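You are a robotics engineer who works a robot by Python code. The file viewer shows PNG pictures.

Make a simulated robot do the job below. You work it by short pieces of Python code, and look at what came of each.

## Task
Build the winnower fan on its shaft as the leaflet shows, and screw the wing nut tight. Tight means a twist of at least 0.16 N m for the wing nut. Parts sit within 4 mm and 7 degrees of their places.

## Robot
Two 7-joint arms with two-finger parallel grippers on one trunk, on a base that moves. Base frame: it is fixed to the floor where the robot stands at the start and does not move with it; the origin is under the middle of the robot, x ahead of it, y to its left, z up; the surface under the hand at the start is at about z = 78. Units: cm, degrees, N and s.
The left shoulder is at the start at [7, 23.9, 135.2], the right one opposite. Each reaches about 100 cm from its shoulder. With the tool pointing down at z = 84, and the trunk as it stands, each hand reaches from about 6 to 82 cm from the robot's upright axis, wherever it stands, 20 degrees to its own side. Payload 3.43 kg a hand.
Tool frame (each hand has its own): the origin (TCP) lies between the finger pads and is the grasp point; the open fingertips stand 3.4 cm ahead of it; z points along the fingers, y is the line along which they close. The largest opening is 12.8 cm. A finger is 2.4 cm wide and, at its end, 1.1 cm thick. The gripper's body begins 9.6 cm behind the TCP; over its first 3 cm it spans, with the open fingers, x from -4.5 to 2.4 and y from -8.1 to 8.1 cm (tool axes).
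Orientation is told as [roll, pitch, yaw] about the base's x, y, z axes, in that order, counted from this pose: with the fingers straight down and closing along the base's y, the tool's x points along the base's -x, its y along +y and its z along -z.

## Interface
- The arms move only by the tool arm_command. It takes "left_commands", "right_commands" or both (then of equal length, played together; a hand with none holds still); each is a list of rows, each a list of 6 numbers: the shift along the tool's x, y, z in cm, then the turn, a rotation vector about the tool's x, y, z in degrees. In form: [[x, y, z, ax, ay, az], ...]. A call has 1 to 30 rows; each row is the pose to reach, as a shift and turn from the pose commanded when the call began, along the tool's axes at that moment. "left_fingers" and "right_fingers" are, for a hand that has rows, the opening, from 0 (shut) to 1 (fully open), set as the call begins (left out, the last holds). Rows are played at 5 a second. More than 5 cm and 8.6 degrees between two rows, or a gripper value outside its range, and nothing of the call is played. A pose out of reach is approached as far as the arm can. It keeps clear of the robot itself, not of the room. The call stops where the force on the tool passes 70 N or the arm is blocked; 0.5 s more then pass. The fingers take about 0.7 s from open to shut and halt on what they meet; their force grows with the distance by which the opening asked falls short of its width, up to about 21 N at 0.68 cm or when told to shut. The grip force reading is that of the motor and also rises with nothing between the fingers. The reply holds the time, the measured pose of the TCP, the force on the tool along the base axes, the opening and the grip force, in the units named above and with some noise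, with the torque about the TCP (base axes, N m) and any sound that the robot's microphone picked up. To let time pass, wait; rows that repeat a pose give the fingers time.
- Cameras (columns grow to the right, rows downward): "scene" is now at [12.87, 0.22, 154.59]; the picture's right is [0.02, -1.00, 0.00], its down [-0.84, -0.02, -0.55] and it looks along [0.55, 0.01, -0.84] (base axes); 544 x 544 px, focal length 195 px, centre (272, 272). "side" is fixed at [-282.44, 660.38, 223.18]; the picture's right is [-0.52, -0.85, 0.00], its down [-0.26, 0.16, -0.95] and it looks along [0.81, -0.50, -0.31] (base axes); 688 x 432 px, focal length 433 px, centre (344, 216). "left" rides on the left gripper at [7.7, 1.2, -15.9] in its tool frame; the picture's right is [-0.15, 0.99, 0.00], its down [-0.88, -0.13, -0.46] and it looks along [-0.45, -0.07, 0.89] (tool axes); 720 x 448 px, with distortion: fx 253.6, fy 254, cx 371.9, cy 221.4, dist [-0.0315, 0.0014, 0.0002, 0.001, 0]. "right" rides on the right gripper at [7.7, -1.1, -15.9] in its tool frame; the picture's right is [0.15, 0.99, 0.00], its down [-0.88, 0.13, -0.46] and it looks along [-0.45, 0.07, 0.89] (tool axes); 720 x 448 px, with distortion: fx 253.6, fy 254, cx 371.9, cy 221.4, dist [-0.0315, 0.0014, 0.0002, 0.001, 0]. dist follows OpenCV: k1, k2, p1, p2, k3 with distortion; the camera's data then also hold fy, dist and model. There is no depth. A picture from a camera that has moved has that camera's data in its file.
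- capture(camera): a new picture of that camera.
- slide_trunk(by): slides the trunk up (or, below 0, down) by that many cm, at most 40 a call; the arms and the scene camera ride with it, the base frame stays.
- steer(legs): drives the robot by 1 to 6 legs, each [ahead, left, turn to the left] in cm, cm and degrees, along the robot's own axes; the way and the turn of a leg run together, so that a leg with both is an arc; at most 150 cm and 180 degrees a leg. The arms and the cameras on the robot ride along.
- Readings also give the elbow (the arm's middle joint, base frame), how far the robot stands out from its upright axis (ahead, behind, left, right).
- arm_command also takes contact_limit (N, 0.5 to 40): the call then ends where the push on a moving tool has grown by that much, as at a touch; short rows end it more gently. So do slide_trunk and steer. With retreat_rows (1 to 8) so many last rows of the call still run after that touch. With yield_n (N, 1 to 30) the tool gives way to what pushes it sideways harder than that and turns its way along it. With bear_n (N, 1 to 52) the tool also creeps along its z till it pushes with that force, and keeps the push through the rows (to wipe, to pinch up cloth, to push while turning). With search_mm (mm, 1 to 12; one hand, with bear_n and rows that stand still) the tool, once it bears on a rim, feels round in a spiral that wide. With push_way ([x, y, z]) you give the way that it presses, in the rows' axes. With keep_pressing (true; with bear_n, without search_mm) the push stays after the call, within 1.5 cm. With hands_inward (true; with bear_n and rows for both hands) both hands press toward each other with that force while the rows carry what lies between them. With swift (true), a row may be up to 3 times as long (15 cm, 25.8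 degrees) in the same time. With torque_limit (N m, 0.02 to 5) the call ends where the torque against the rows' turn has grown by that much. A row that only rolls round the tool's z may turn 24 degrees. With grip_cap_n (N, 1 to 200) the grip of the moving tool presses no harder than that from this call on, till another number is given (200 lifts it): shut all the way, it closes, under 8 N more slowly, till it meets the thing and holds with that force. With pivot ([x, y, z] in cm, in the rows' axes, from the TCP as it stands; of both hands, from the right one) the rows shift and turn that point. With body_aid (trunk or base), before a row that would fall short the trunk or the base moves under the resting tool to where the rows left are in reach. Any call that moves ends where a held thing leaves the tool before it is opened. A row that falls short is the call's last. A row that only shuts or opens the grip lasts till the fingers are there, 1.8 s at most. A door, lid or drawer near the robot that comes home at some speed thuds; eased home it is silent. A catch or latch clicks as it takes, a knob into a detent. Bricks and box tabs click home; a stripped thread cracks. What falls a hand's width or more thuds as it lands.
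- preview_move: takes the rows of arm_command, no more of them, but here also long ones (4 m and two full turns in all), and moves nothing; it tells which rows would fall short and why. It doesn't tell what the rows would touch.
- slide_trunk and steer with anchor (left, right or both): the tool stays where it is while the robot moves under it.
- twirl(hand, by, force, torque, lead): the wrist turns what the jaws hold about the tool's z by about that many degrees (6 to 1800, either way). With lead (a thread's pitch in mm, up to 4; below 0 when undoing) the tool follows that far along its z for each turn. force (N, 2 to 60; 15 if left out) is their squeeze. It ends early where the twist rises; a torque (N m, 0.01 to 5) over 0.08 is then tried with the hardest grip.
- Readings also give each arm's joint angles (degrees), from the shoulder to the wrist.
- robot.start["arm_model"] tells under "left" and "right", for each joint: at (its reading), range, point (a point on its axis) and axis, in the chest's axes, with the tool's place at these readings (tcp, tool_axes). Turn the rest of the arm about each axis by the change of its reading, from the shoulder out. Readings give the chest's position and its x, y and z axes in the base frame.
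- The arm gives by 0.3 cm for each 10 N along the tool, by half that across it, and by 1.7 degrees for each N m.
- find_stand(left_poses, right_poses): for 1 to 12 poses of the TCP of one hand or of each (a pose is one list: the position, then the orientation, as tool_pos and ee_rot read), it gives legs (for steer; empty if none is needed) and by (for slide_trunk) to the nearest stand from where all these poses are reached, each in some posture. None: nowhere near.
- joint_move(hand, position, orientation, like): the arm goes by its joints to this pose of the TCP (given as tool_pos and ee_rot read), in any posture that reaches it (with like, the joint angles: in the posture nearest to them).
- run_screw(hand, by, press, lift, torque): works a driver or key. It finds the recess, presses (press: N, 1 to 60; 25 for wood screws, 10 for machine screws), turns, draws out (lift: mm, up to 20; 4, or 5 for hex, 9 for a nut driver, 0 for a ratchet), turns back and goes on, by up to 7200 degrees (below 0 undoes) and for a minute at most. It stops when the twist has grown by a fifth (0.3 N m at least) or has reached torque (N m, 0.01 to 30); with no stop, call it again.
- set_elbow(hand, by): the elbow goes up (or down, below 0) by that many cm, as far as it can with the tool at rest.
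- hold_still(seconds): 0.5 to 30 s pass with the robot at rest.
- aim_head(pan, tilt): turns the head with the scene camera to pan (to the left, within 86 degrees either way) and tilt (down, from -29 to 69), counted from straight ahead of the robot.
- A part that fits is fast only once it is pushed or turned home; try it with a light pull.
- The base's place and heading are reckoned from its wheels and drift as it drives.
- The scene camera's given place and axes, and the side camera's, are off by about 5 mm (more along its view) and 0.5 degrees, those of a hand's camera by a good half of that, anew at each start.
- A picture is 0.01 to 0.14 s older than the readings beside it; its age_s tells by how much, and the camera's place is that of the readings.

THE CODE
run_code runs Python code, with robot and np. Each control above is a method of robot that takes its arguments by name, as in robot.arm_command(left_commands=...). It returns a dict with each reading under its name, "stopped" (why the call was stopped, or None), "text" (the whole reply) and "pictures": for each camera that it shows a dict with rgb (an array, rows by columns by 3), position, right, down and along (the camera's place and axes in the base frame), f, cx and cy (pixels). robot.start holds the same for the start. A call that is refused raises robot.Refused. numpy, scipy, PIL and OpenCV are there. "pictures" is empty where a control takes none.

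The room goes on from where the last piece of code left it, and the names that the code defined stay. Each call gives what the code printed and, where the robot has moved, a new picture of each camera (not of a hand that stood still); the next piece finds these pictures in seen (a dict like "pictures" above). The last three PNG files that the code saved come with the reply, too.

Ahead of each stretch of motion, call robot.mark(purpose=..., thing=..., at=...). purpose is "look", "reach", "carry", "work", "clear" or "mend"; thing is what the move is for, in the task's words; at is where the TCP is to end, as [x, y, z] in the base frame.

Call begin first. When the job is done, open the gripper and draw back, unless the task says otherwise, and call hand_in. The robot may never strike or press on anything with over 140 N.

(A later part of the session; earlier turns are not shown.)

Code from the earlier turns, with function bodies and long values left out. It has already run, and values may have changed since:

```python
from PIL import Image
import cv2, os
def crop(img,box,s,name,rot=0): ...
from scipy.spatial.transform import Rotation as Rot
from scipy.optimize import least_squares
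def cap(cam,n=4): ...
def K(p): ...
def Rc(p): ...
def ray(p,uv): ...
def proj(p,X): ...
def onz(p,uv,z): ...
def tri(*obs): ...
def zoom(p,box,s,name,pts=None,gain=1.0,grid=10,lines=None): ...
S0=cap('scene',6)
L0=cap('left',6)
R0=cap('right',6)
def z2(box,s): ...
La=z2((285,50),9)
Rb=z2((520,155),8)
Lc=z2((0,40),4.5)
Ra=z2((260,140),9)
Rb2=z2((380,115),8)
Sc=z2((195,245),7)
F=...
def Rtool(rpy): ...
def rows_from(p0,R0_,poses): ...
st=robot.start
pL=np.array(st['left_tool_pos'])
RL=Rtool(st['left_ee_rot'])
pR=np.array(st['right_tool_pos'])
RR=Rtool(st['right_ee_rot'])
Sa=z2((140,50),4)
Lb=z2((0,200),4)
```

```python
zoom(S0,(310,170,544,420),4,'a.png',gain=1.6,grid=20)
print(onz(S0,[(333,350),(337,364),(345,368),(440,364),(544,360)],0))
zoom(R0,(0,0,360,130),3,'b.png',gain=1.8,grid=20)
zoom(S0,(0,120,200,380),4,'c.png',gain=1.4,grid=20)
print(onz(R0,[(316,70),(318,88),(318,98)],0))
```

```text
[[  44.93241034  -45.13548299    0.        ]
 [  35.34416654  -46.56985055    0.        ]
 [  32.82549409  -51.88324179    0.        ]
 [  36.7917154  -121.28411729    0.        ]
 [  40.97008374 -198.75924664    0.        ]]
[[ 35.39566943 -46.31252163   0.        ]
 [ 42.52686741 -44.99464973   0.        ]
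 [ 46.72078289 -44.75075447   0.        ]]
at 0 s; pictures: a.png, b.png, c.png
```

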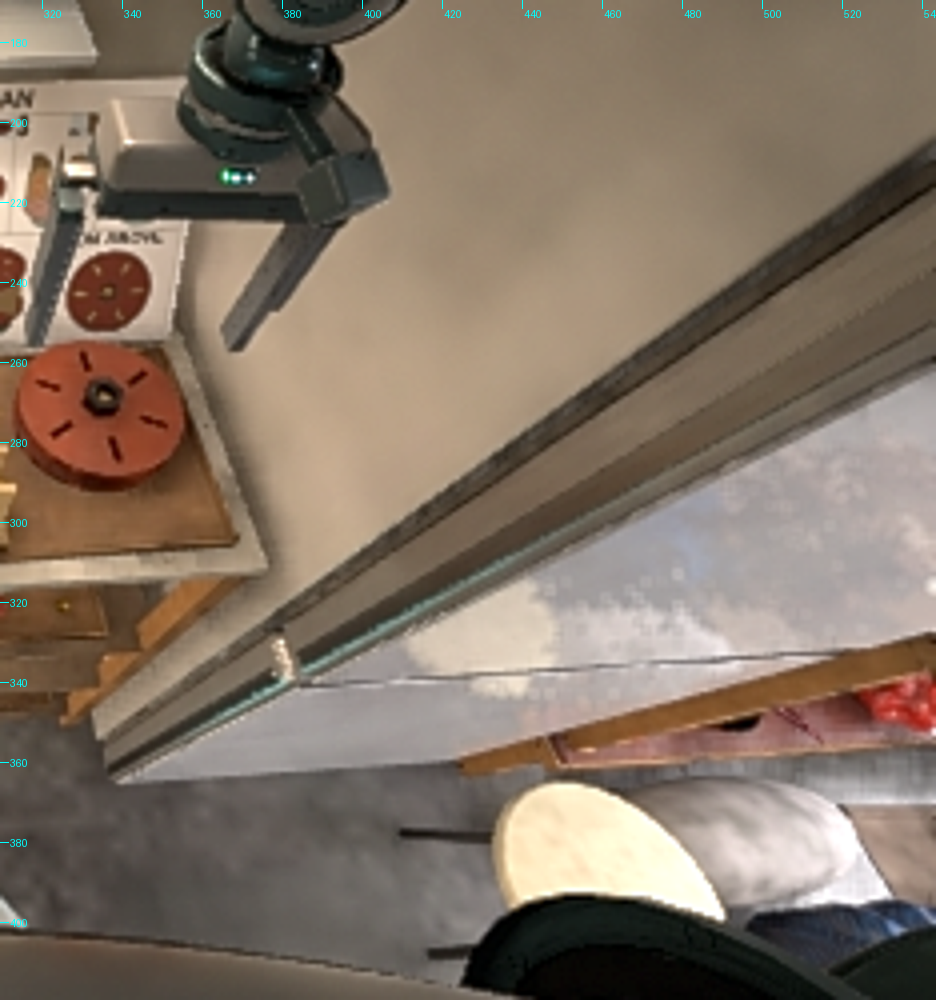

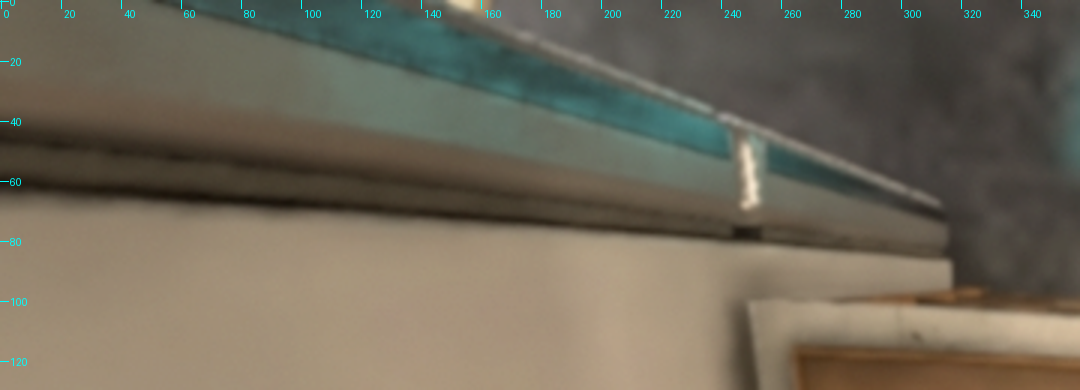

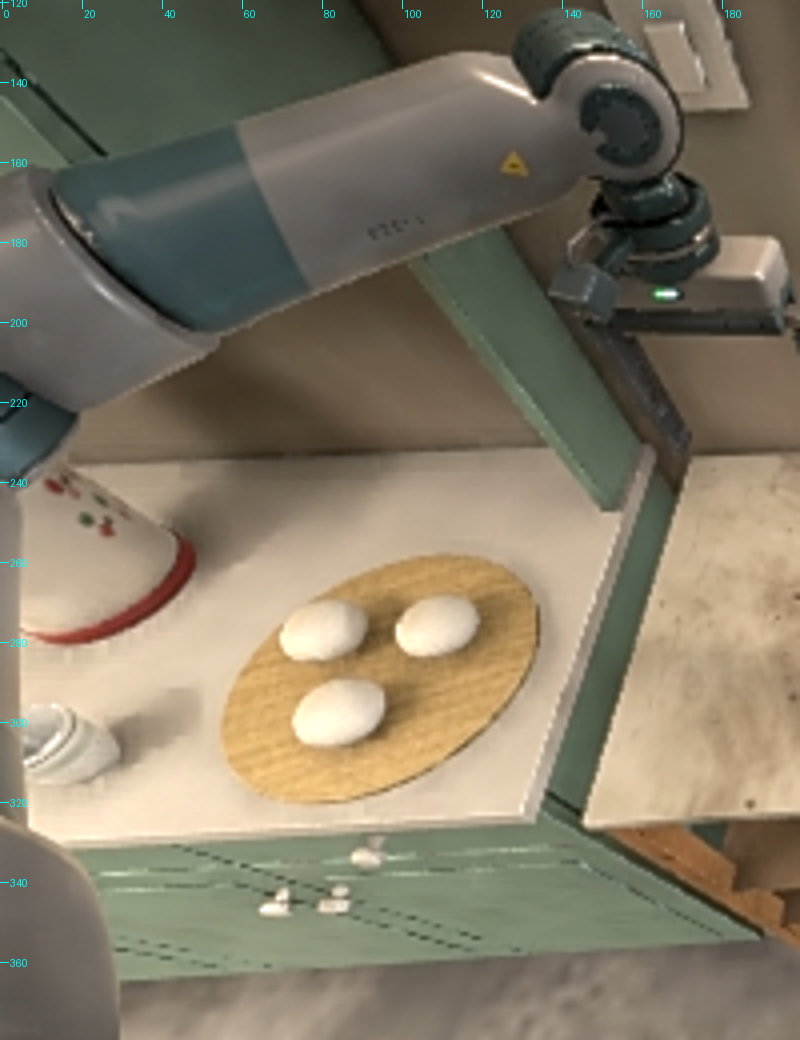

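```python
Sd=z2((0,120),4)
zoom(L0,(480,0,720,380),3,'a.png',gain=1.4,grid=20)
zoom(S0,(0,0,200,260),4,'b.png',gain=1.8,grid=20)
print('panel foot',tri((S0,Sd(605,510)),(L0,(553,194))))
print('cab floor',onz(S0,[Sd(762,936),Sd(130,980)],0))
print('base front',onz(S0,[(270,375)],0),onz(S0,[(270,375)],25))
crop(robot.start['pictures']['side']['rgb'],(500,90,640,270),6,'c.png')
```

```text
panel foot (array([75.88708577, 62.35834215, 79.55048953]), [array([0.1, 0. ]), array([ 0.4, -0.1])])
cab floor [[ 40.38773032  61.78817175   0.        ]
 [ 30.73570152 174.23880858   0.        ]]
base front [[27.32427829  1.83552459  0.        ]] [[24.98675997  1.57426503 25.        ]]
at 0 s; pictures: a.png, b.png, c.png
```

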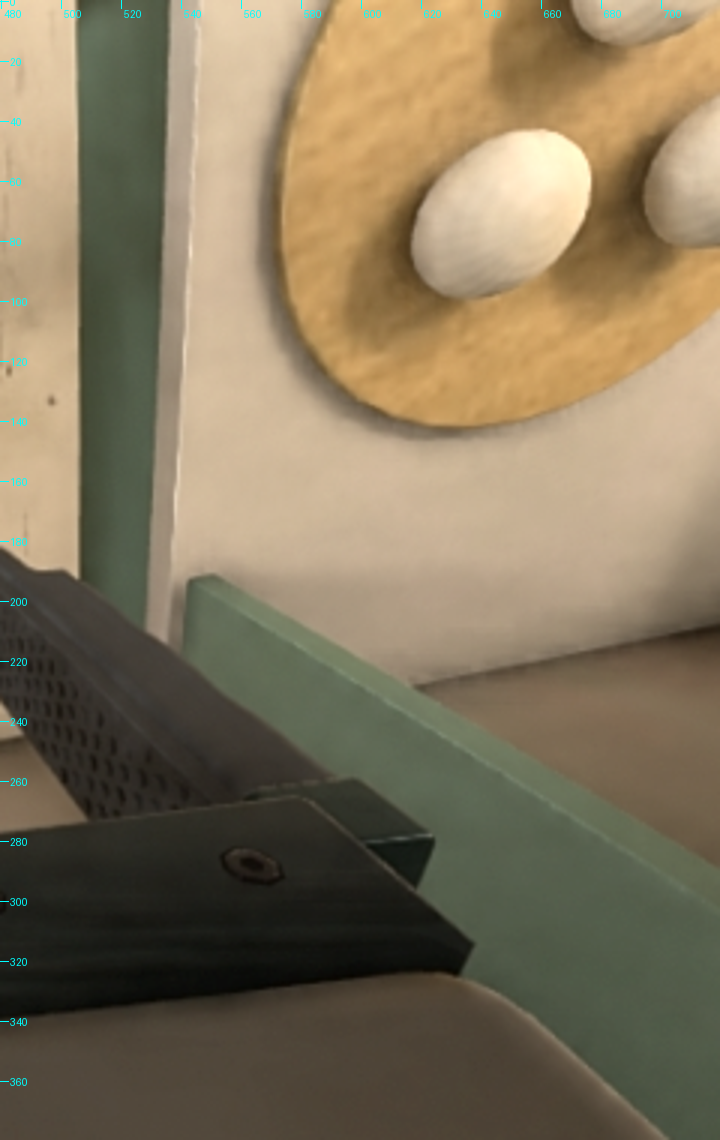

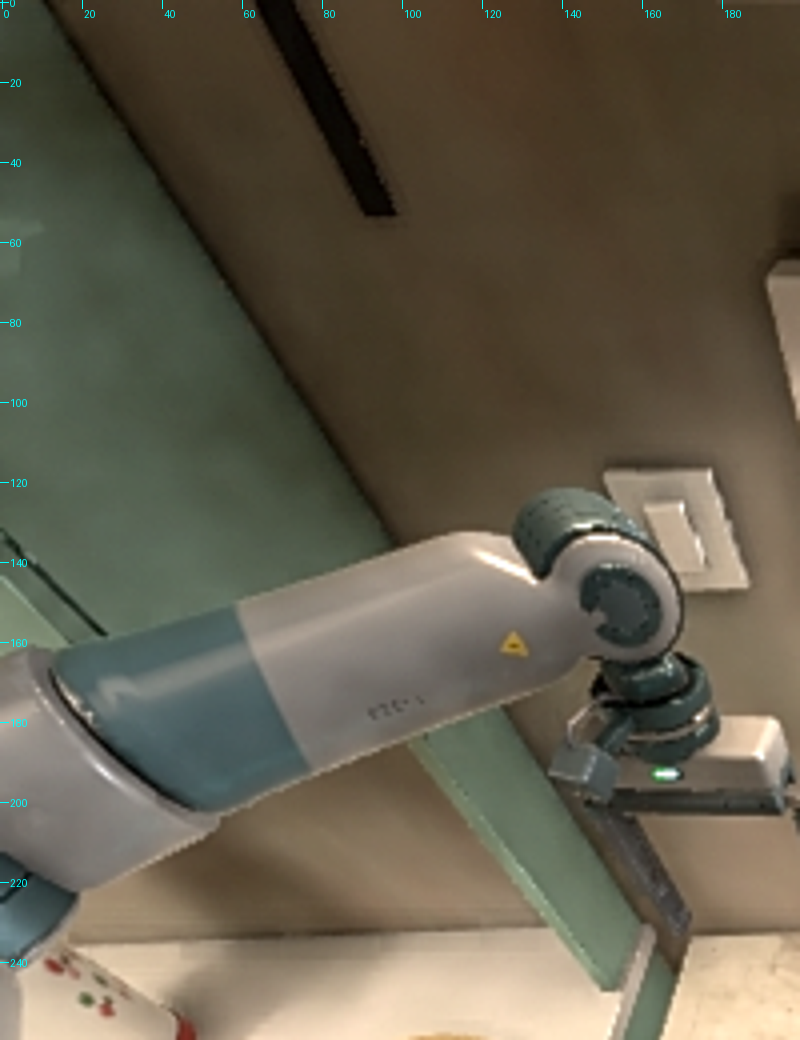

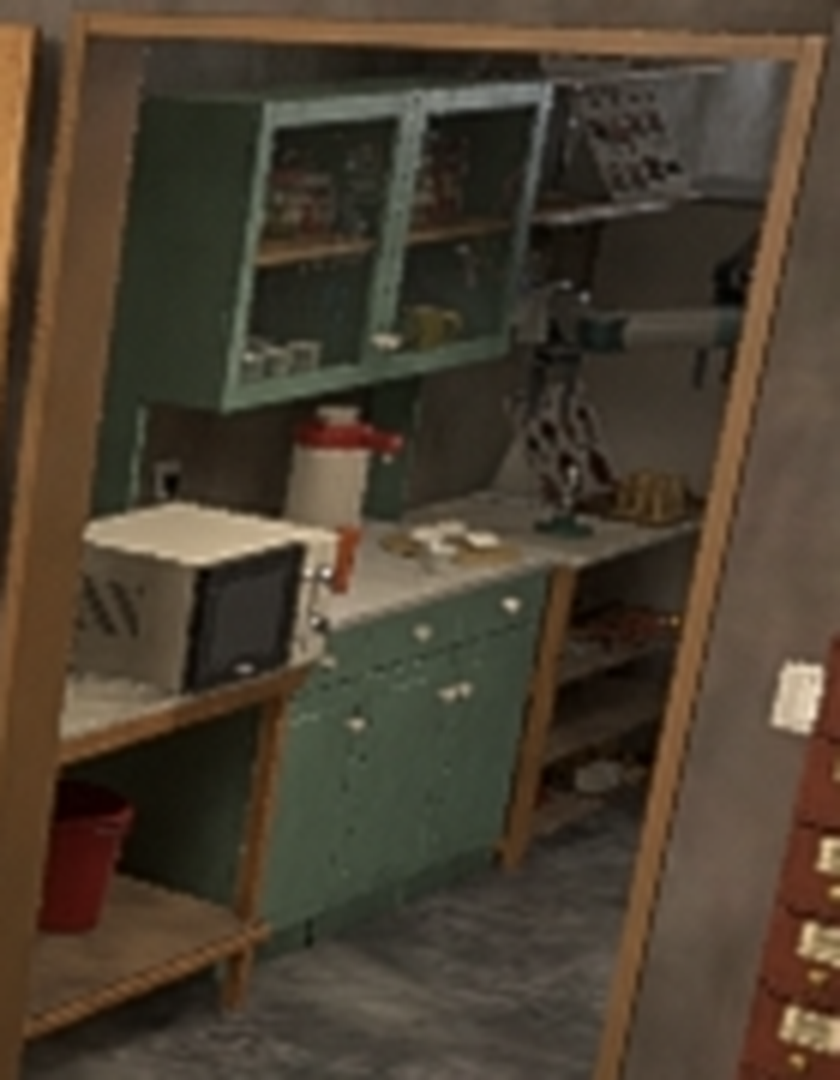

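```python
AM=robot.start['arm_model']
def fk(hand,q,chest=(0.59,0.04,135.23),CA=None):
    m=AM[hand];T=np.eye(4);pts=[]
    for i in range(7):
        a=np.array(m['axis'][i]);a=a/np.linalg.norm(a);p=np.array(m['point'][i])
        pts.append(T[:3,:3]@p+T[:3,3])
        R=Rot.from_rotvec(a*np.radians(q[i]-m['at'][i])).as_matrix()
        Ti=np.eye(4);Ti[:3,:3]=R;Ti[:3,3]=p-R@p;T=T@Ti
    tcp=T[:3,:3]@np.array(m['tcp'])+T[:3,3];R=T[:3,:3]@np.array(m['tool_axes']).T
    CA=np.array(robot.start['chest axes']).T if CA is None else CA
    return CA@tcp+chest,CA@R,np.array(pts)@CA.T+chest
def ik(hand,p,R,q0,chest,fix=None):
    rg=np.array(AM[hand]['range'])
    def f(q):
        t,Rr,_=fk(hand,q,chest)
        r=list(t-p)+list(30*Rot.from_matrix(R.T@Rr).as_rotvec())+list(0.002*(q-q0))
        if fix: r.append(0.3*(q[fix[0]]-fix[1]))
        return r
    s=least_squares(f,np.clip(q0,rg[:,0]+.01,rg[:,1]-.01),bounds=(rg[:,0],rg[:,1]))
    t,Rr,pts=fk(hand,s.x,chest)
    return s.x,np.linalg.norm(t-p),pts
def Rt(yaw,tilt=0):
    # tilt>0: the body leans away from the camera side, so the camera comes over the fingertips
    return Rot.from_euler('z',yaw,degrees=True).as_matrix()@Rot.from_euler('y',tilt,degrees=True).as_matrix()@np.diag([-1.,1,-1])
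q0=np.array(st['right_joint angles'])
print(fk('right',q0)[0],fk('right',q0)[2][3])
np.set_printoptions(suppress=True,precision=2,linewidth=170)
for by,bz in [(16,0),(20,0),(20,-8)]:
  ch=np.array([0.59,by,135.2+bz]);print('base',by,bz)
  for nm,tip,yaw,tilt in [('disc37',(61.7,-26.7,83),37,20),('disc97',(61.7,-26.7,83),97,20),('disc37v',(61.7,-26.7,83),37,0),('sh37',(55,24,82),37,20),('sh97',(55,24,82),97,20),('sh97hi',(55,24,99),97,20),('blade',(47,-11,87),96,0),('slot',(55,30,88),96,0),('nut',(66.8,-5,79),96,0)]:
    R=Rt(yaw,tilt);p=np.array(tip)-3.2*R[:,2]
    for j3 in (-140,-100):
        q,e,pts=ik('right',p,R,q0,ch,(2,j3))
        print(' ',nm,np.round(q),round(e,2),'elbow',np.round(pts[3]))
```

```text
[ 48.09224959 -19.2281146  114.83010104] [ 36.52736367 -41.39812524 161.20347922]
base 16 0
  disc37 [  87.   30. -140.   63.  112.  -64.  -12.] 0.0 elbow [ 45. -28. 131.]
  disc37 [  71.   38. -100.   63.   83.  -84.   -9.] 0.0 elbow [ 41. -32. 123.]
  disc97 [  91.   36. -140.   86.   77.  -55.  -38.] 0.0 elbow [ 43. -32. 133.]
  disc97 [  69.   46. -100.   86.   60.  -78.  -47.] 0.0 elbow [ 37. -36. 123.]
  disc37v [  92.   43. -140.   80.  103.  -43.   -7.] 0.0 elbow [ 40. -36. 134.]
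  disc37v [  71.   51. -100.   80.   82.  -64.   -6.] 0.0 elbow [ 34. -40. 125.]
  sh37 [  82.  -19. -140.   49.  128.  -69.   19.] 0.0 elbow [ 46.   8. 127.]
  sh37 [  67.  -10. -100.   49.   85.  -89.   25.] 0.0 elbow [ 45.   3. 119.]
  sh97 [  86.  -21. -140.   65.  105.  -65.  -14.] 0.0 elbow [ 46.   9. 130.]
  sh97 [  65.   -9. -100.   65.   63.  -94.  -18.] 0.0 elbow [ 45.   2. 117.]
  sh97hi [ 111.  -22. -140.   79.  125.  -62.  -19.] 0.0 elbow [ 44.  10. 147.]
  sh97hi [  84.   -7. -100.   79.   82. -100.  -10.] 0.0 elbow [ 49.   0. 130.]
  blade [  97.   41. -140.  118.   70.  -48.  -14.] 0.0 elbow [ 41. -35. 137.]
  blade [  69.   53. -100.  118.   66.  -74.  -25.] 0.0 elbow [ 34. -40. 125.]
  slot [  98.  -18. -140.   76.  118.  -43.  -18.] 0.0 elbow [ 47.   7. 138.]
  slot [  74.   -4. -100.   76.   76.  -78.  -13.] 0.0 elbow [ 48.  -2. 123.]
  nut [  87.   18. -140.   70.  109.  -42.  -51.] 0.0 elbow [ 48. -19. 130.]
  nut [  69.   27. -100.   70.   78.  -65.  -49.] 0.0 elbow [ 44. -25. 120.]
base 20 0
  disc37 [  87.   33. -140.   60.  112.  -64.  -17.] 0.0 elbow [ 44. -25. 131.]
  disc37 [  71.   40. -100.   60.   83.  -83.  -14.] 0.0 elbow [ 40. -29. 123.]
  disc97 [  91.   40. -140.   84.   77.  -54.  -42.] 0.0 elbow [ 41. -30. 133.]
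  disc97 [  69.   49. -100.   84.   60.  -75.  -51.] 0.0 elbow [ 36. -34. 124.]
  disc37v [  92.   46. -140.   76.  107.  -43.  -14.] 0.0 elbow [ 39. -33. 134.]
  disc37v [  71.   53. -100.   76.   84.  -63.  -12.] 0.0 elbow [ 33. -37. 125.]
  sh37 [  85.  -14. -140.   57.  126.  -66.   20.] 0.0 elbow [ 48.   8. 129.]
  sh37 [  68.   -4. -100.   57.   85.  -89.   27.] 0.0 elbow [ 46.   2. 119.]
  sh97 [  88.  -16. -140.   72.  101.  -62.  -12.] 0.0 elbow [ 47.  10. 131.]
  sh97 [  65.   -4. -100.   72.   63.  -94.  -16.] 0.0 elbow [ 45.   2. 117.]
  sh97hi [ 112.  -18. -140.   86.  121.  -60.  -17.] 0.0 elbow [ 45.  11. 148.]
  sh97hi [  84.   -1. -100.   86.   82. -100.   -9.] 0.0 elbow [ 50.   0. 130.]
  blade [  98.   47. -140.  118.   71.  -49.  -21.] 0.0 elbow [ 38. -34. 137.]
  blade [  69.   57. -100.  118.   66.  -72.  -31.] 0.0 elbow [ 31. -38. 126.]
  slot [  99.  -13. -140.   82.  113.  -41.  -15.] 0.0 elbow [ 48.   8. 139.]
  slot [  74.    2. -100.   82.   75.  -78.  -13.] 0.0 elbow [ 48.  -2. 123.]
  nut [  87.   22. -140.   70.  109.  -41.  -55.] 0.0 elbow [ 47. -18. 130.]
  nut [  69.   31. -100.   70.   79.  -65.  -53.] 0.0 elbow [ 43. -23. 121.]
base 20 -8
  disc37 [  96.   36. -140.   69.  110.  -70.  -14.] 0.0 elbow [ 43. -28. 129.]
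  disc37 [  78.   44. -100.   69.   85.  -89.  -11.] 0.0 elbow [ 39. -32. 120.]
  disc97 [ 100.   43. -140.   92.   80.  -60.  -44.] 0.0 elbow [ 40. -32. 131.]
  disc97 [  77.   52. -100.   92.   64.  -82.  -52.] 0.0 elbow [ 35. -36. 120.]
  disc37v [ 101.   49. -140.   84.  105.  -50.  -12.] 0.0 elbow [ 36. -35. 131.]
  disc37v [  79.   57. -100.   84.   86.  -70.   -9.] 0.0 elbow [ 32. -38. 122.]
  sh37 [  95.  -13. -140.   67.  132.  -66.   22.] 0.0 elbow [ 48.   7. 129.]
  sh37 [  76.   -1. -100.   67.   91.  -92.   32.] 0.0 elbow [ 48.   0. 116.]
  sh97 [  99.  -17. -140.   80.  110.  -61.  -12.] 0.0 elbow [ 47.  10. 131.]
  sh97 [  74.   -2. -100.   80.   71.  -98.  -12.] 0.0 elbow [ 48.   1. 115.]
  sh97hi [ 123.  -18. -140.   88.  131.  -61.  -24.] 0.0 elbow [ 42.  11. 147.]
  sh97hi [  94.   -1. -100.   88.   92. -100.   -9.] 0.0 elbow [ 50.  -0. 130.]
  blade [ 108.   50. -140.  124.   80.  -54.  -24.] 0.0 elbow [ 35. -35. 134.]
  blade [  79.   60. -100.  124.   75.  -77.  -30.] 0.0 elbow [ 31. -39. 122.]
  slot [ 110.  -13. -140.   88.  124.  -41.  -20.] 0.0 elbow [ 47.   8. 139.]
  slot [  83.    3. -100.   88.   83.  -79.  -10.] 0.0 elbow [ 50.  -3. 121.]
  nut [  96.   25. -140.   79.  109.  -45.  -52.] 0.0 elbow [ 47. -20. 129.]
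  nut [  76.   35. -100.   79.   82.  -70.  -49.] 0.0 elbow [ 43. -26. 118.]
at 0 s; pictures: none, as the robot has not moved
```

```python
from scipy.spatial.transform import Slerp
ST={'r':robot.start}
def upd(r):
    if 'right_tool_pos' in r: ST['r']=r
    return r
def pose(h):
    r=ST['r'];return np.array(r[h+'_tool_pos'],float),Rtool(r[h+'_ee_rot'])
def brief(r,hs=('right',)):
    s='t=%s stopped=%s'%(r.get('clock'),r.get('stopped'))
    for h in hs:
        s+='\n %s pos %s rot %s F %s T %s w %s gf %s\n   q %s elbow %s'%(h,r[h+'_tool_pos'],r[h+'_ee_rot'],r[h+'_ft_force'],r[h+'_wrist_torque'],r[h+'_grip_width'],r[h+'_gripper_force'],r[h+'_joint angles'],r[h+'_elbow'])
    print(s)
def path(start,wps,step=4.0,astep=7.0,n=None,blend=0.0):
    """smooth, eased path through waypoints [(p,R)], corners rounded by `blend` cm"""
    P_=[np.array(start[0],float)]+[np.array(w[0],float) for w in wps];R_=[start[1]]+[w[1] for w in wps]
    c=[0]
    for i in range(len(wps)):
        d=np.linalg.norm(P_[i+1]-P_[i])/step;a=np.degrees(Rot.from_matrix(R_[i].T@R_[i+1]).magnitude())/astep
        c.append(c[-1]+max(d,a,1e-3))
    c=np.array(c);L=c[-1];sl=Slerp(c,Rot.from_matrix(R_))
    if n is None: n=int(np.ceil(L))+2 if L>1 else 2
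    w=np.ones(n)
    if n>=4: w[0]=w[-1]=0.35;w[1]=w[-2]=0.75
    s=np.cumsum(w)/w.sum()*L
    P_=np.array(P_)
    pos=lambda t:np.array([np.interp(t,c,P_[:,k]) for k in range(3)])
    out=[]
    for t in s:
        t=min(t,L);b=min(blend/step,t,L-t)
        p=np.mean([pos(t+u*b) for u in np.linspace(-1,1,9)],0)
        out.append((p,sl(t).as_matrix()))
    return out
def go(h,wps,fingers=None,step=4.0,astep=7.0,n=None,blend=0.0,hold=0,show=True,**kw):
    p0,R0_=pose(h)
    ps=path((p0,R0_),wps,step,astep,n,blend);ps+=[ps[-1]]*hold
    a={h+'_commands':rows_from(p0,R0_,ps)}
    if fingers is not None: a[h+'_fingers']=float(fingers)
    r=upd(robot.arm_command(**a,**kw))
    if show: brief(r,(h,))
    return r
def Rz(a): return Rot.from_euler('z',a,degrees=True).as_matrix()
def Rx(a): return Rot.from_euler('x',a,degrees=True).as_matrix()
print(robot.preview_move(left_commands=rows_from(pL,RL,path((pL,RL),[((44,27,108),Rt(25))])))['text'])
robot.mark(purpose='clear',thing='shaft',at=[44,27,108])
r=go('left',[((44,27,108),Rt(25))])
print(r['text'])
```

```text
every row is in reach
t=2.0 stopped=None
 left pos [43.88, 27.17, 107.91] rot [-0.2, 0.3, 25.1] F [0.5, 0.2, -0.1] T [-0.03, 0.03, -0.01] w 12.79 gf 0.1
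   q [77.7, 58.4, -81.6, 134.2, -96.1, 92.7, -79.8] elbow [31.58, 58.9, 130.21]
clock: 2.0
left_tool_pos: [43.88, 27.17, 107.91]
left_ee_rot: [-0.2, 0.3, 25.1]
left_ft_force: [0.5, 0.2, -0.1]
left_wrist_torque: [-0.03, 0.03, -0.01]
left_grip_width: 12.79
left_gripper_force: 0.1
left_joint angles: [77.7, 58.4, -81.6, 134.2, -96.1, 92.7, -79.8]
left_elbow: [31.58, 58.9, 130.21]
right_tool_pos: [48.66, -19.14, 114.5]
right_ee_rot: [-0.1, 0.1, -0.1]
right_ft_force: [-0.7, -0.3, 0.1]
right_wrist_torque: [0.0, -0.01, -0.01]
right_grip_width: 12.78
right_gripper_force: 0.0
right_joint angles: [135.1, 26.4, -146.1, 125.7, 112.7, -45.3, 69.5]
right_elbow: [36.69, -41.2, 161.13]
left joints allow a turn about the tool's z of: [90.0, -250.0]
trunk travel left (down, up): [-83.2, 10.8]
robot x, y, heading: [-0.12, -0.08, -0.2]
stands out: [54.0, 29.9, 66.1, 49.4]
chest position: [0.58, 0.08, 135.18]
chest axes: [[1.0, 0.0, -0.0035], [0.0, 1.0, -0.0008], [0.0035, 0.0008, 1.0]]
head pan, tilt: [1.1, 56.5]
at 2 s; pictures: scene, left, side
```

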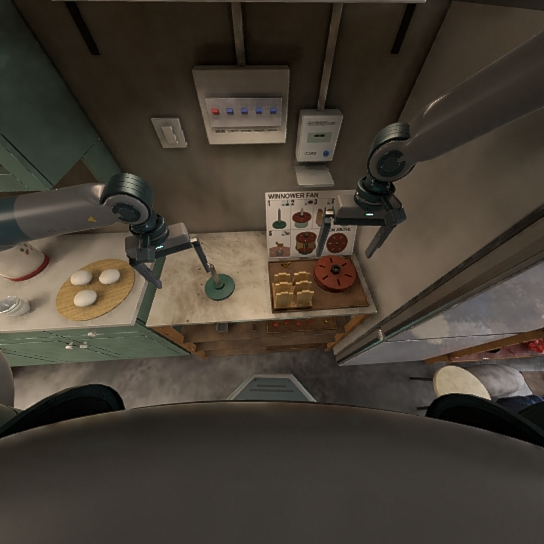

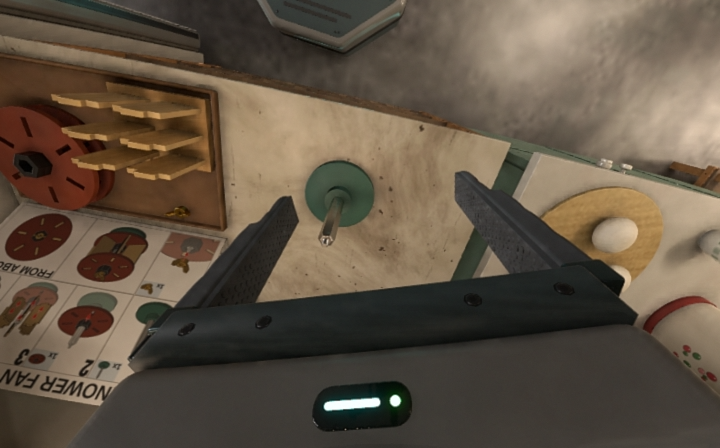

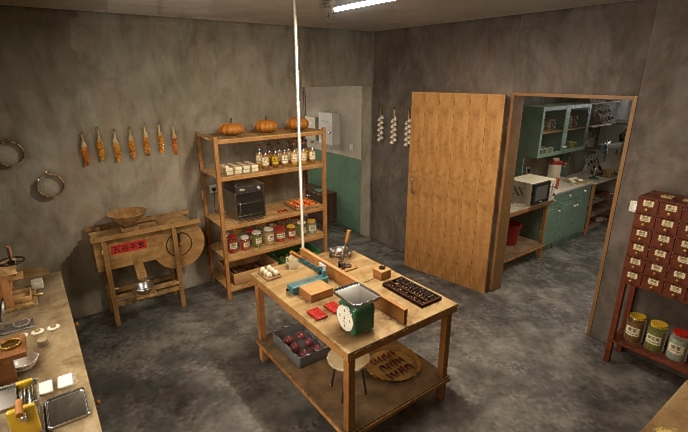

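```python
ps=[robot.capture(camera='left') for i in range(4)]
print(ps[0].keys())
for q in ps: print(q['pictures']['left']['position'],np.round(q['pictures']['left']['along']*1000,1))
L1=cap('left',8);S1=cap('scene',6)
crop(L1['rgb'],(0,200,240,410),5,'a.png',180)
zoom(L1,(295,150,385,255),10,'b.png',gain=1.3)
zoom(L1,(0,70,240,240),5,'c.png',gain=1.5,grid=20)
```

```text
dict_keys(['stopped', 'text', 'taken', 'pictures'])
[ 36.55  24.83 123.82] [ 435.9  126.6 -891.1]
[ 36.55  24.83 123.82] [ 435.9  126.6 -891.1]
[ 36.55  24.83 123.82] [ 435.9  126.6 -891.1]
[ 36.55  24.83 123.82] [ 435.9  126.6 -891.1]
at 2 s; pictures: a.png, b.png, c.png
```

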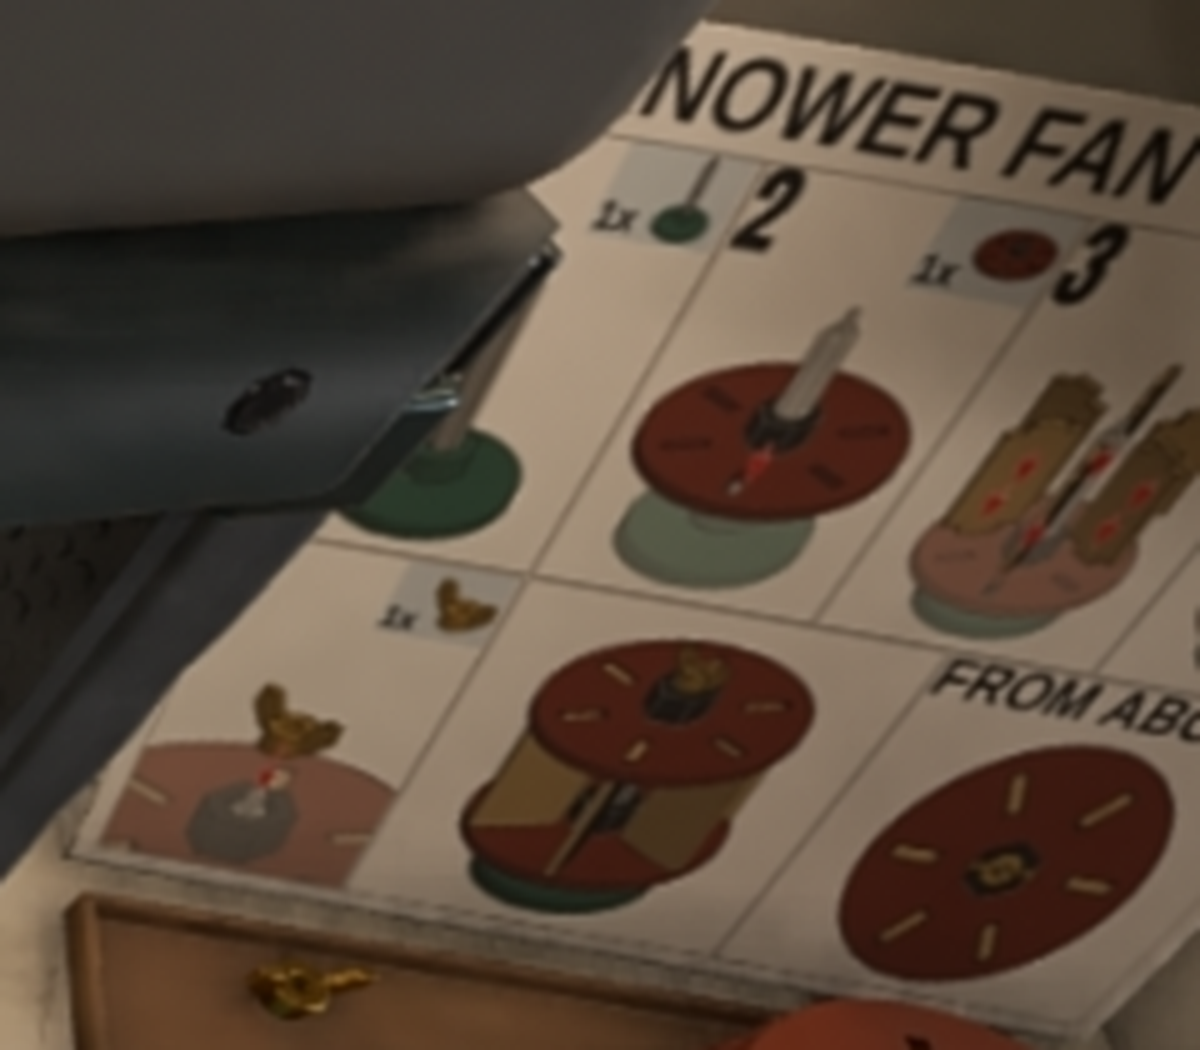

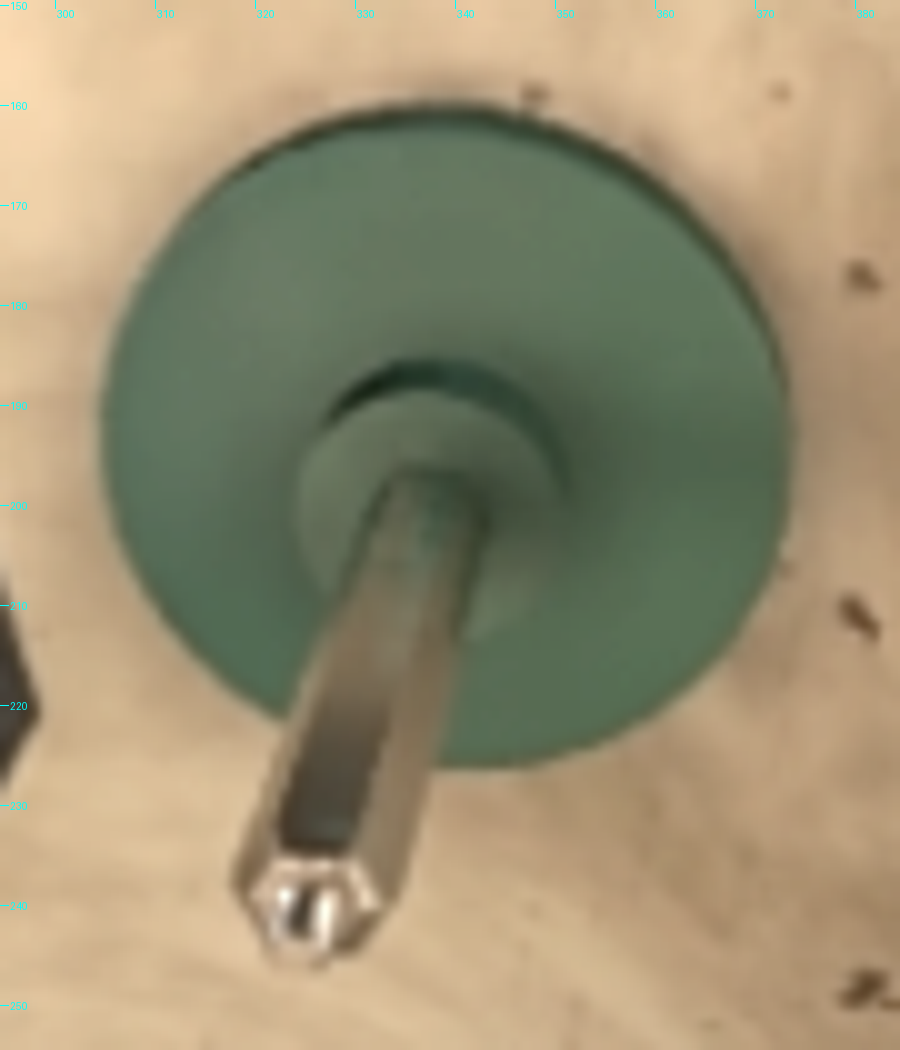

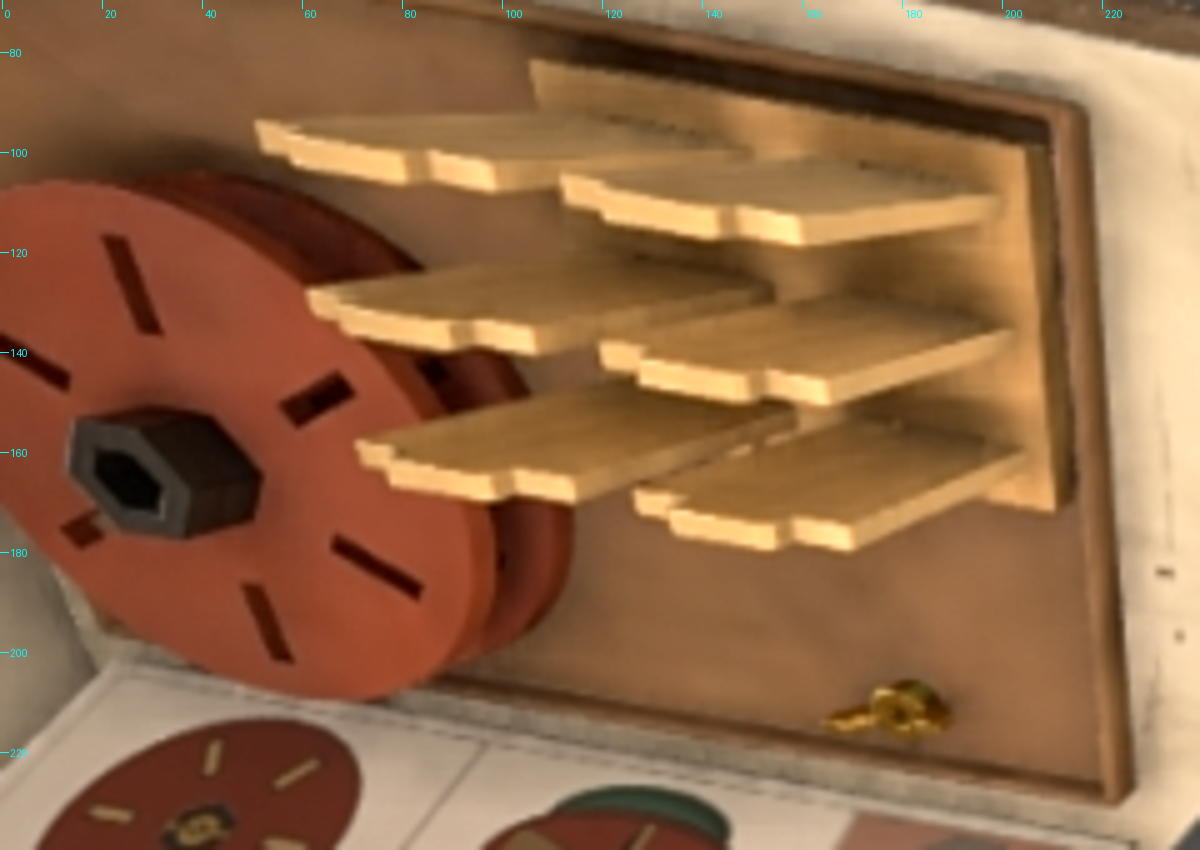

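```python
robot.mark(purpose='reach',thing='lower disc',at=[48.7,3.8,114.5])
r=upd(robot.steer(legs=[[0,23,0]]))
print(r['text'])
```

```text
clock: 4.6
left_tool_pos: [43.96, 50.77, 107.99]
left_ee_rot: [-0.1, 0.2, 25.3]
left_ft_force: [0.5, 0.0, -0.7]
left_wrist_torque: [0.01, -0.01, 0.03]
left_grip_width: 12.79
left_gripper_force: 0.0
left_joint angles: [77.7, 58.3, -81.6, 134.2, -96.2, 92.8, -79.7]
left_elbow: [31.67, 82.27, 130.63]
right_tool_pos: [48.85, 4.65, 114.6]
right_ee_rot: [0.0, 0.1, 0.3]
right_ft_force: [0.5, -0.2, 0.5]
right_wrist_torque: [0.01, 0.0, -0.04]
right_grip_width: 12.78
right_gripper_force: 0.0
right_joint angles: [135.1, 26.4, -146.0, 125.7, 112.8, -45.4, 69.4]
right_elbow: [37.0, -17.57, 161.29]
trunk travel left (down, up): [-83.3, 10.7]
robot x, y, heading: [0.04, 23.42, 0.4]
stands out: [54.0, 29.9, 65.9, 49.5]
chest position: [0.57, 23.68, 135.21]
chest axes: [[1.0, 0.0053, -0.0036], [-0.0053, 1.0, -0.0001], [0.0036, 0.0001, 1.0]]
head pan, tilt: [1.1, 56.5]
at 5 s; pictures: scene, right, left, side
```

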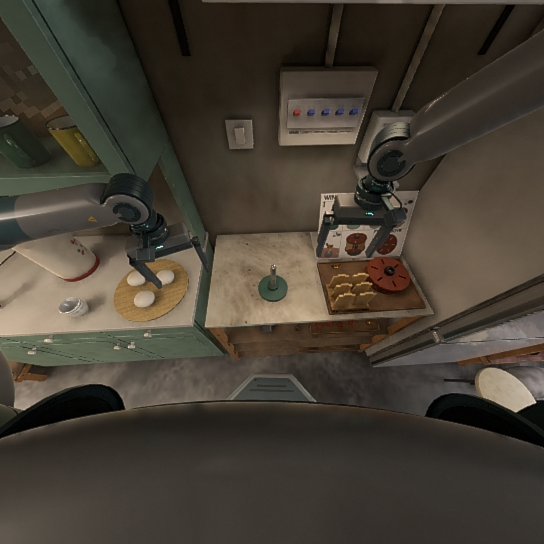

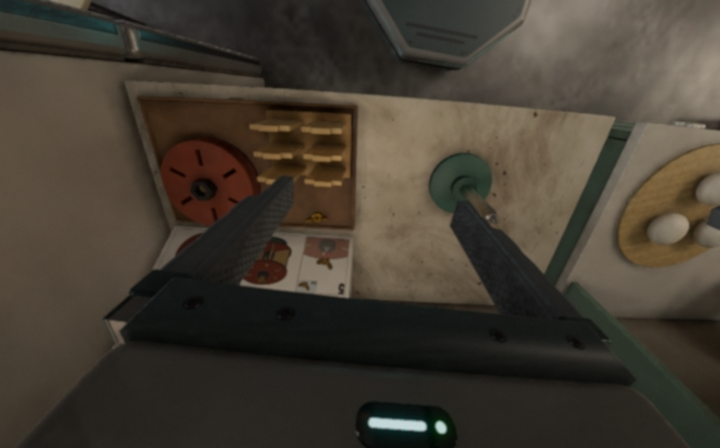

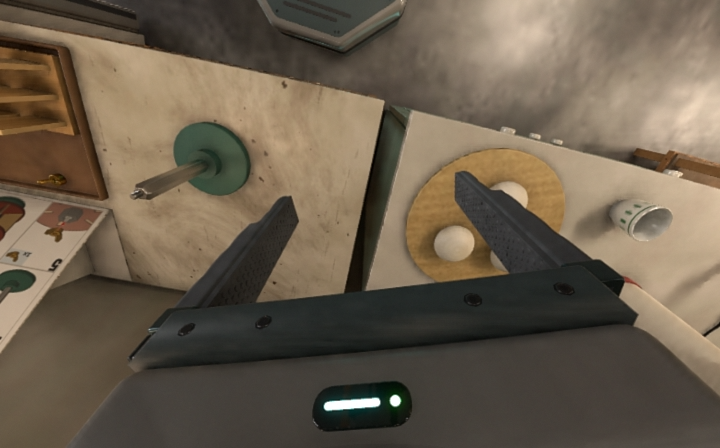

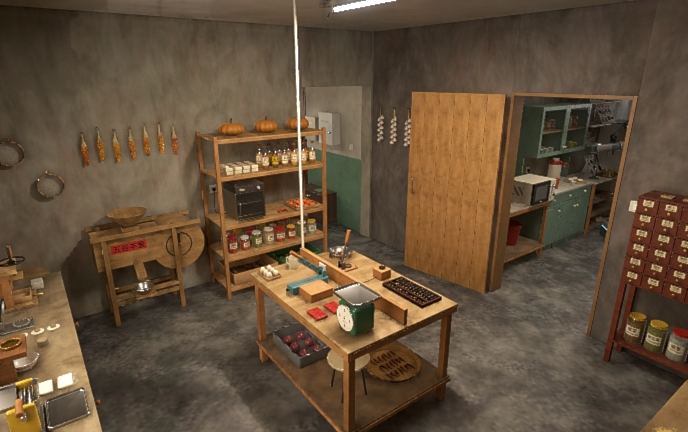

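```python
L2=cap('left',8);R2=cap('right',8);S2=cap('scene',6)
def ortho(p,c,half,z,res=0.02,gain=1.0):
    n=int(2*half/res);g=(np.arange(n)+.5)*res-half
    X,Y=np.meshgrid(c[0]-g,c[1]-g,indexing='ij')   # up = +x, left = +y
    uv=proj(p,np.c_[X.ravel(),Y.ravel(),np.full(X.size,z)]).reshape(n,n,2).astype(np.float32)
    im=cv2.remap(p['rgb'],uv[...,0],uv[...,1],cv2.INTER_CUBIC)
    return np.clip(im*gain*1.0,0,255).astype(np.uint8)
def tile(ims,name,cols=None):
    cols=cols or len(ims)
    while len(ims)%cols: ims=ims+[np.zeros_like(ims[0])]
    Image.fromarray(np.vstack([np.hstack(ims[i:i+cols]) for i in range(0,len(ims),cols)])).save(name)
tile([ortho(p,(54.9,24.1),2.5,94.4,0.0125,1.2) for p in (L0,L1,L2)],'a.png')
tile([ortho(p,(61.7,-26.7),3.5,85.1,0.0175,2.5) for p in (L0,L1,R0,R2)],'b.png',2)
zoom(L2,(115,110,260,215),8,'c.png',gain=1.3)
```

```text
at 5 s; pictures: a.png, b.png, c.png
```

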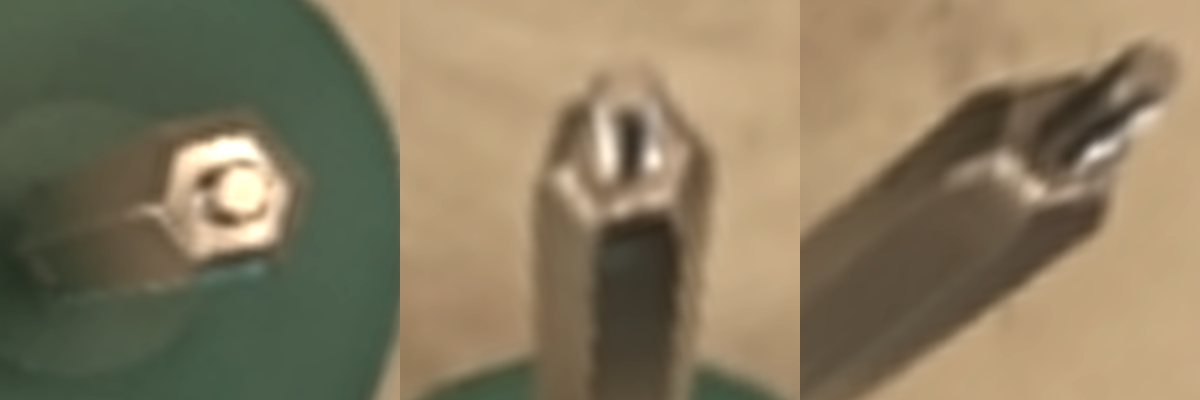

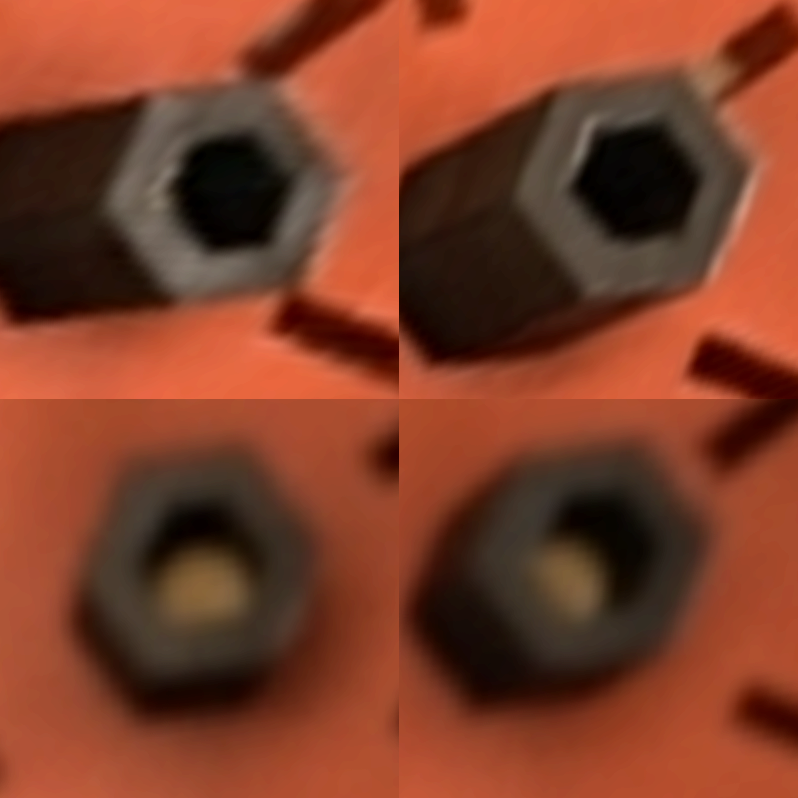

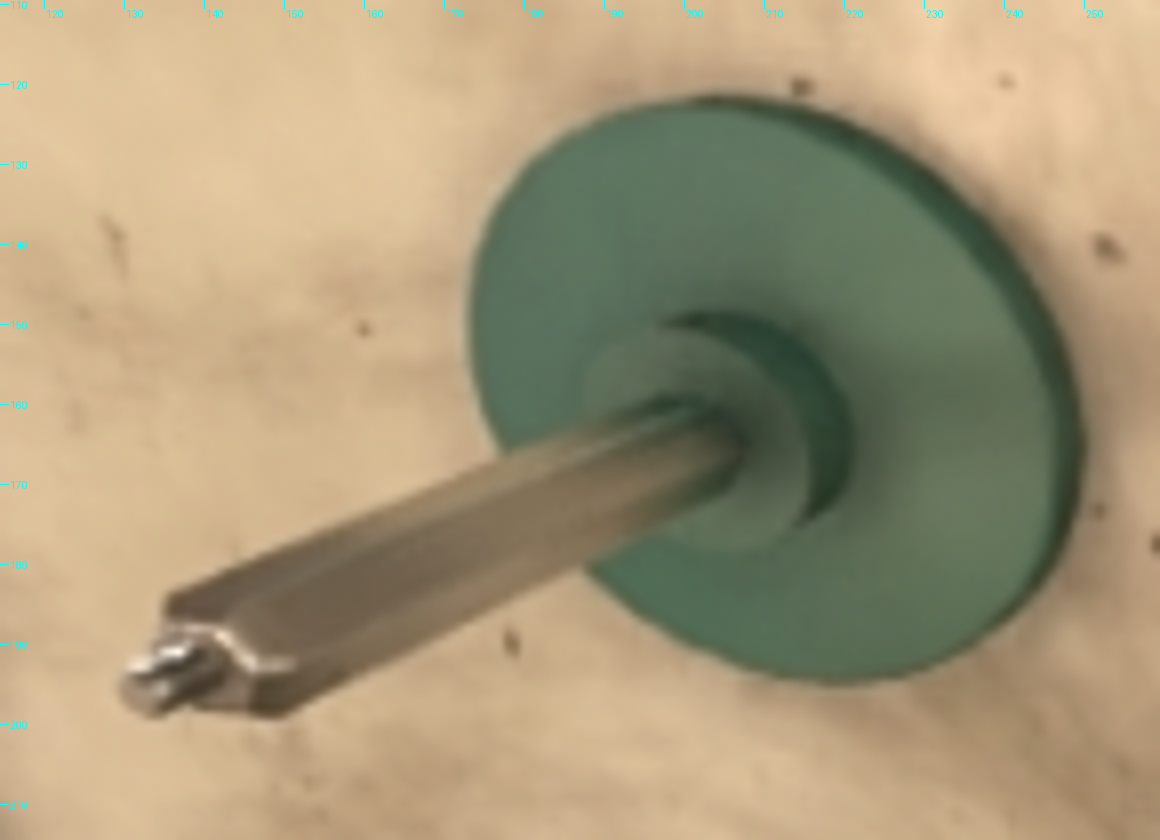

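```python
Rg=Rt(97.5,20)
tip=np.array([61.7,-26.7,90.0])
pg=tip-3.4*Rg[:,2]
p0,R0_=pose('right')
mid=(p0*0.5+pg*0.5+np.array([0,0,1.5]),Slerp([0,1],Rot.from_matrix([R0_,Rg]))(0.5).as_matrix())
print(robot.preview_move(right_commands=rows_from(p0,R0_,[mid,(pg,Rg)]))['text'])
robot.mark(purpose='reach',thing='lower disc',at=[float(x) for x in pg])
r=go('right',[mid],fingers=0.46)
R3=cap('right',8)
if r['stopped'] is None and r['right_elbow'][1]>-33:
    r=go('right',[(pg,Rg)])
    R4=cap('right',8)
Image.fromarray(R3['rgb']).save('a.png')
```

```text
every row is in reach
t=7.6 stopped=None
 right pos [54.86, -10.52, 105.54] rot [-4.7, 10.2, 47.9] F [0.6, 1.0, -0.1] T [0.01, 0.02, -0.01] w 5.86 gf 0.1
   q [107.8, 48.5, -125.6, 110.9, 90.7, -76.1, 10.9] elbow [37.02, -30.48, 142.73]
t=10.1 stopped=None
 right pos [61.92, -25.55, 93.16] rot [0.1, 19.8, 97.5] F [-0.7, 0.9, 0.7] T [0.02, 0.01, 0.02] w 5.86 gf 0.0
   q [89.9, 52.2, -122.3, 89.5, 71.8, -68.8, -51.6] elbow [35.94, -32.17, 133.66]
at 10 s; pictures: scene, right, side, a.png
```

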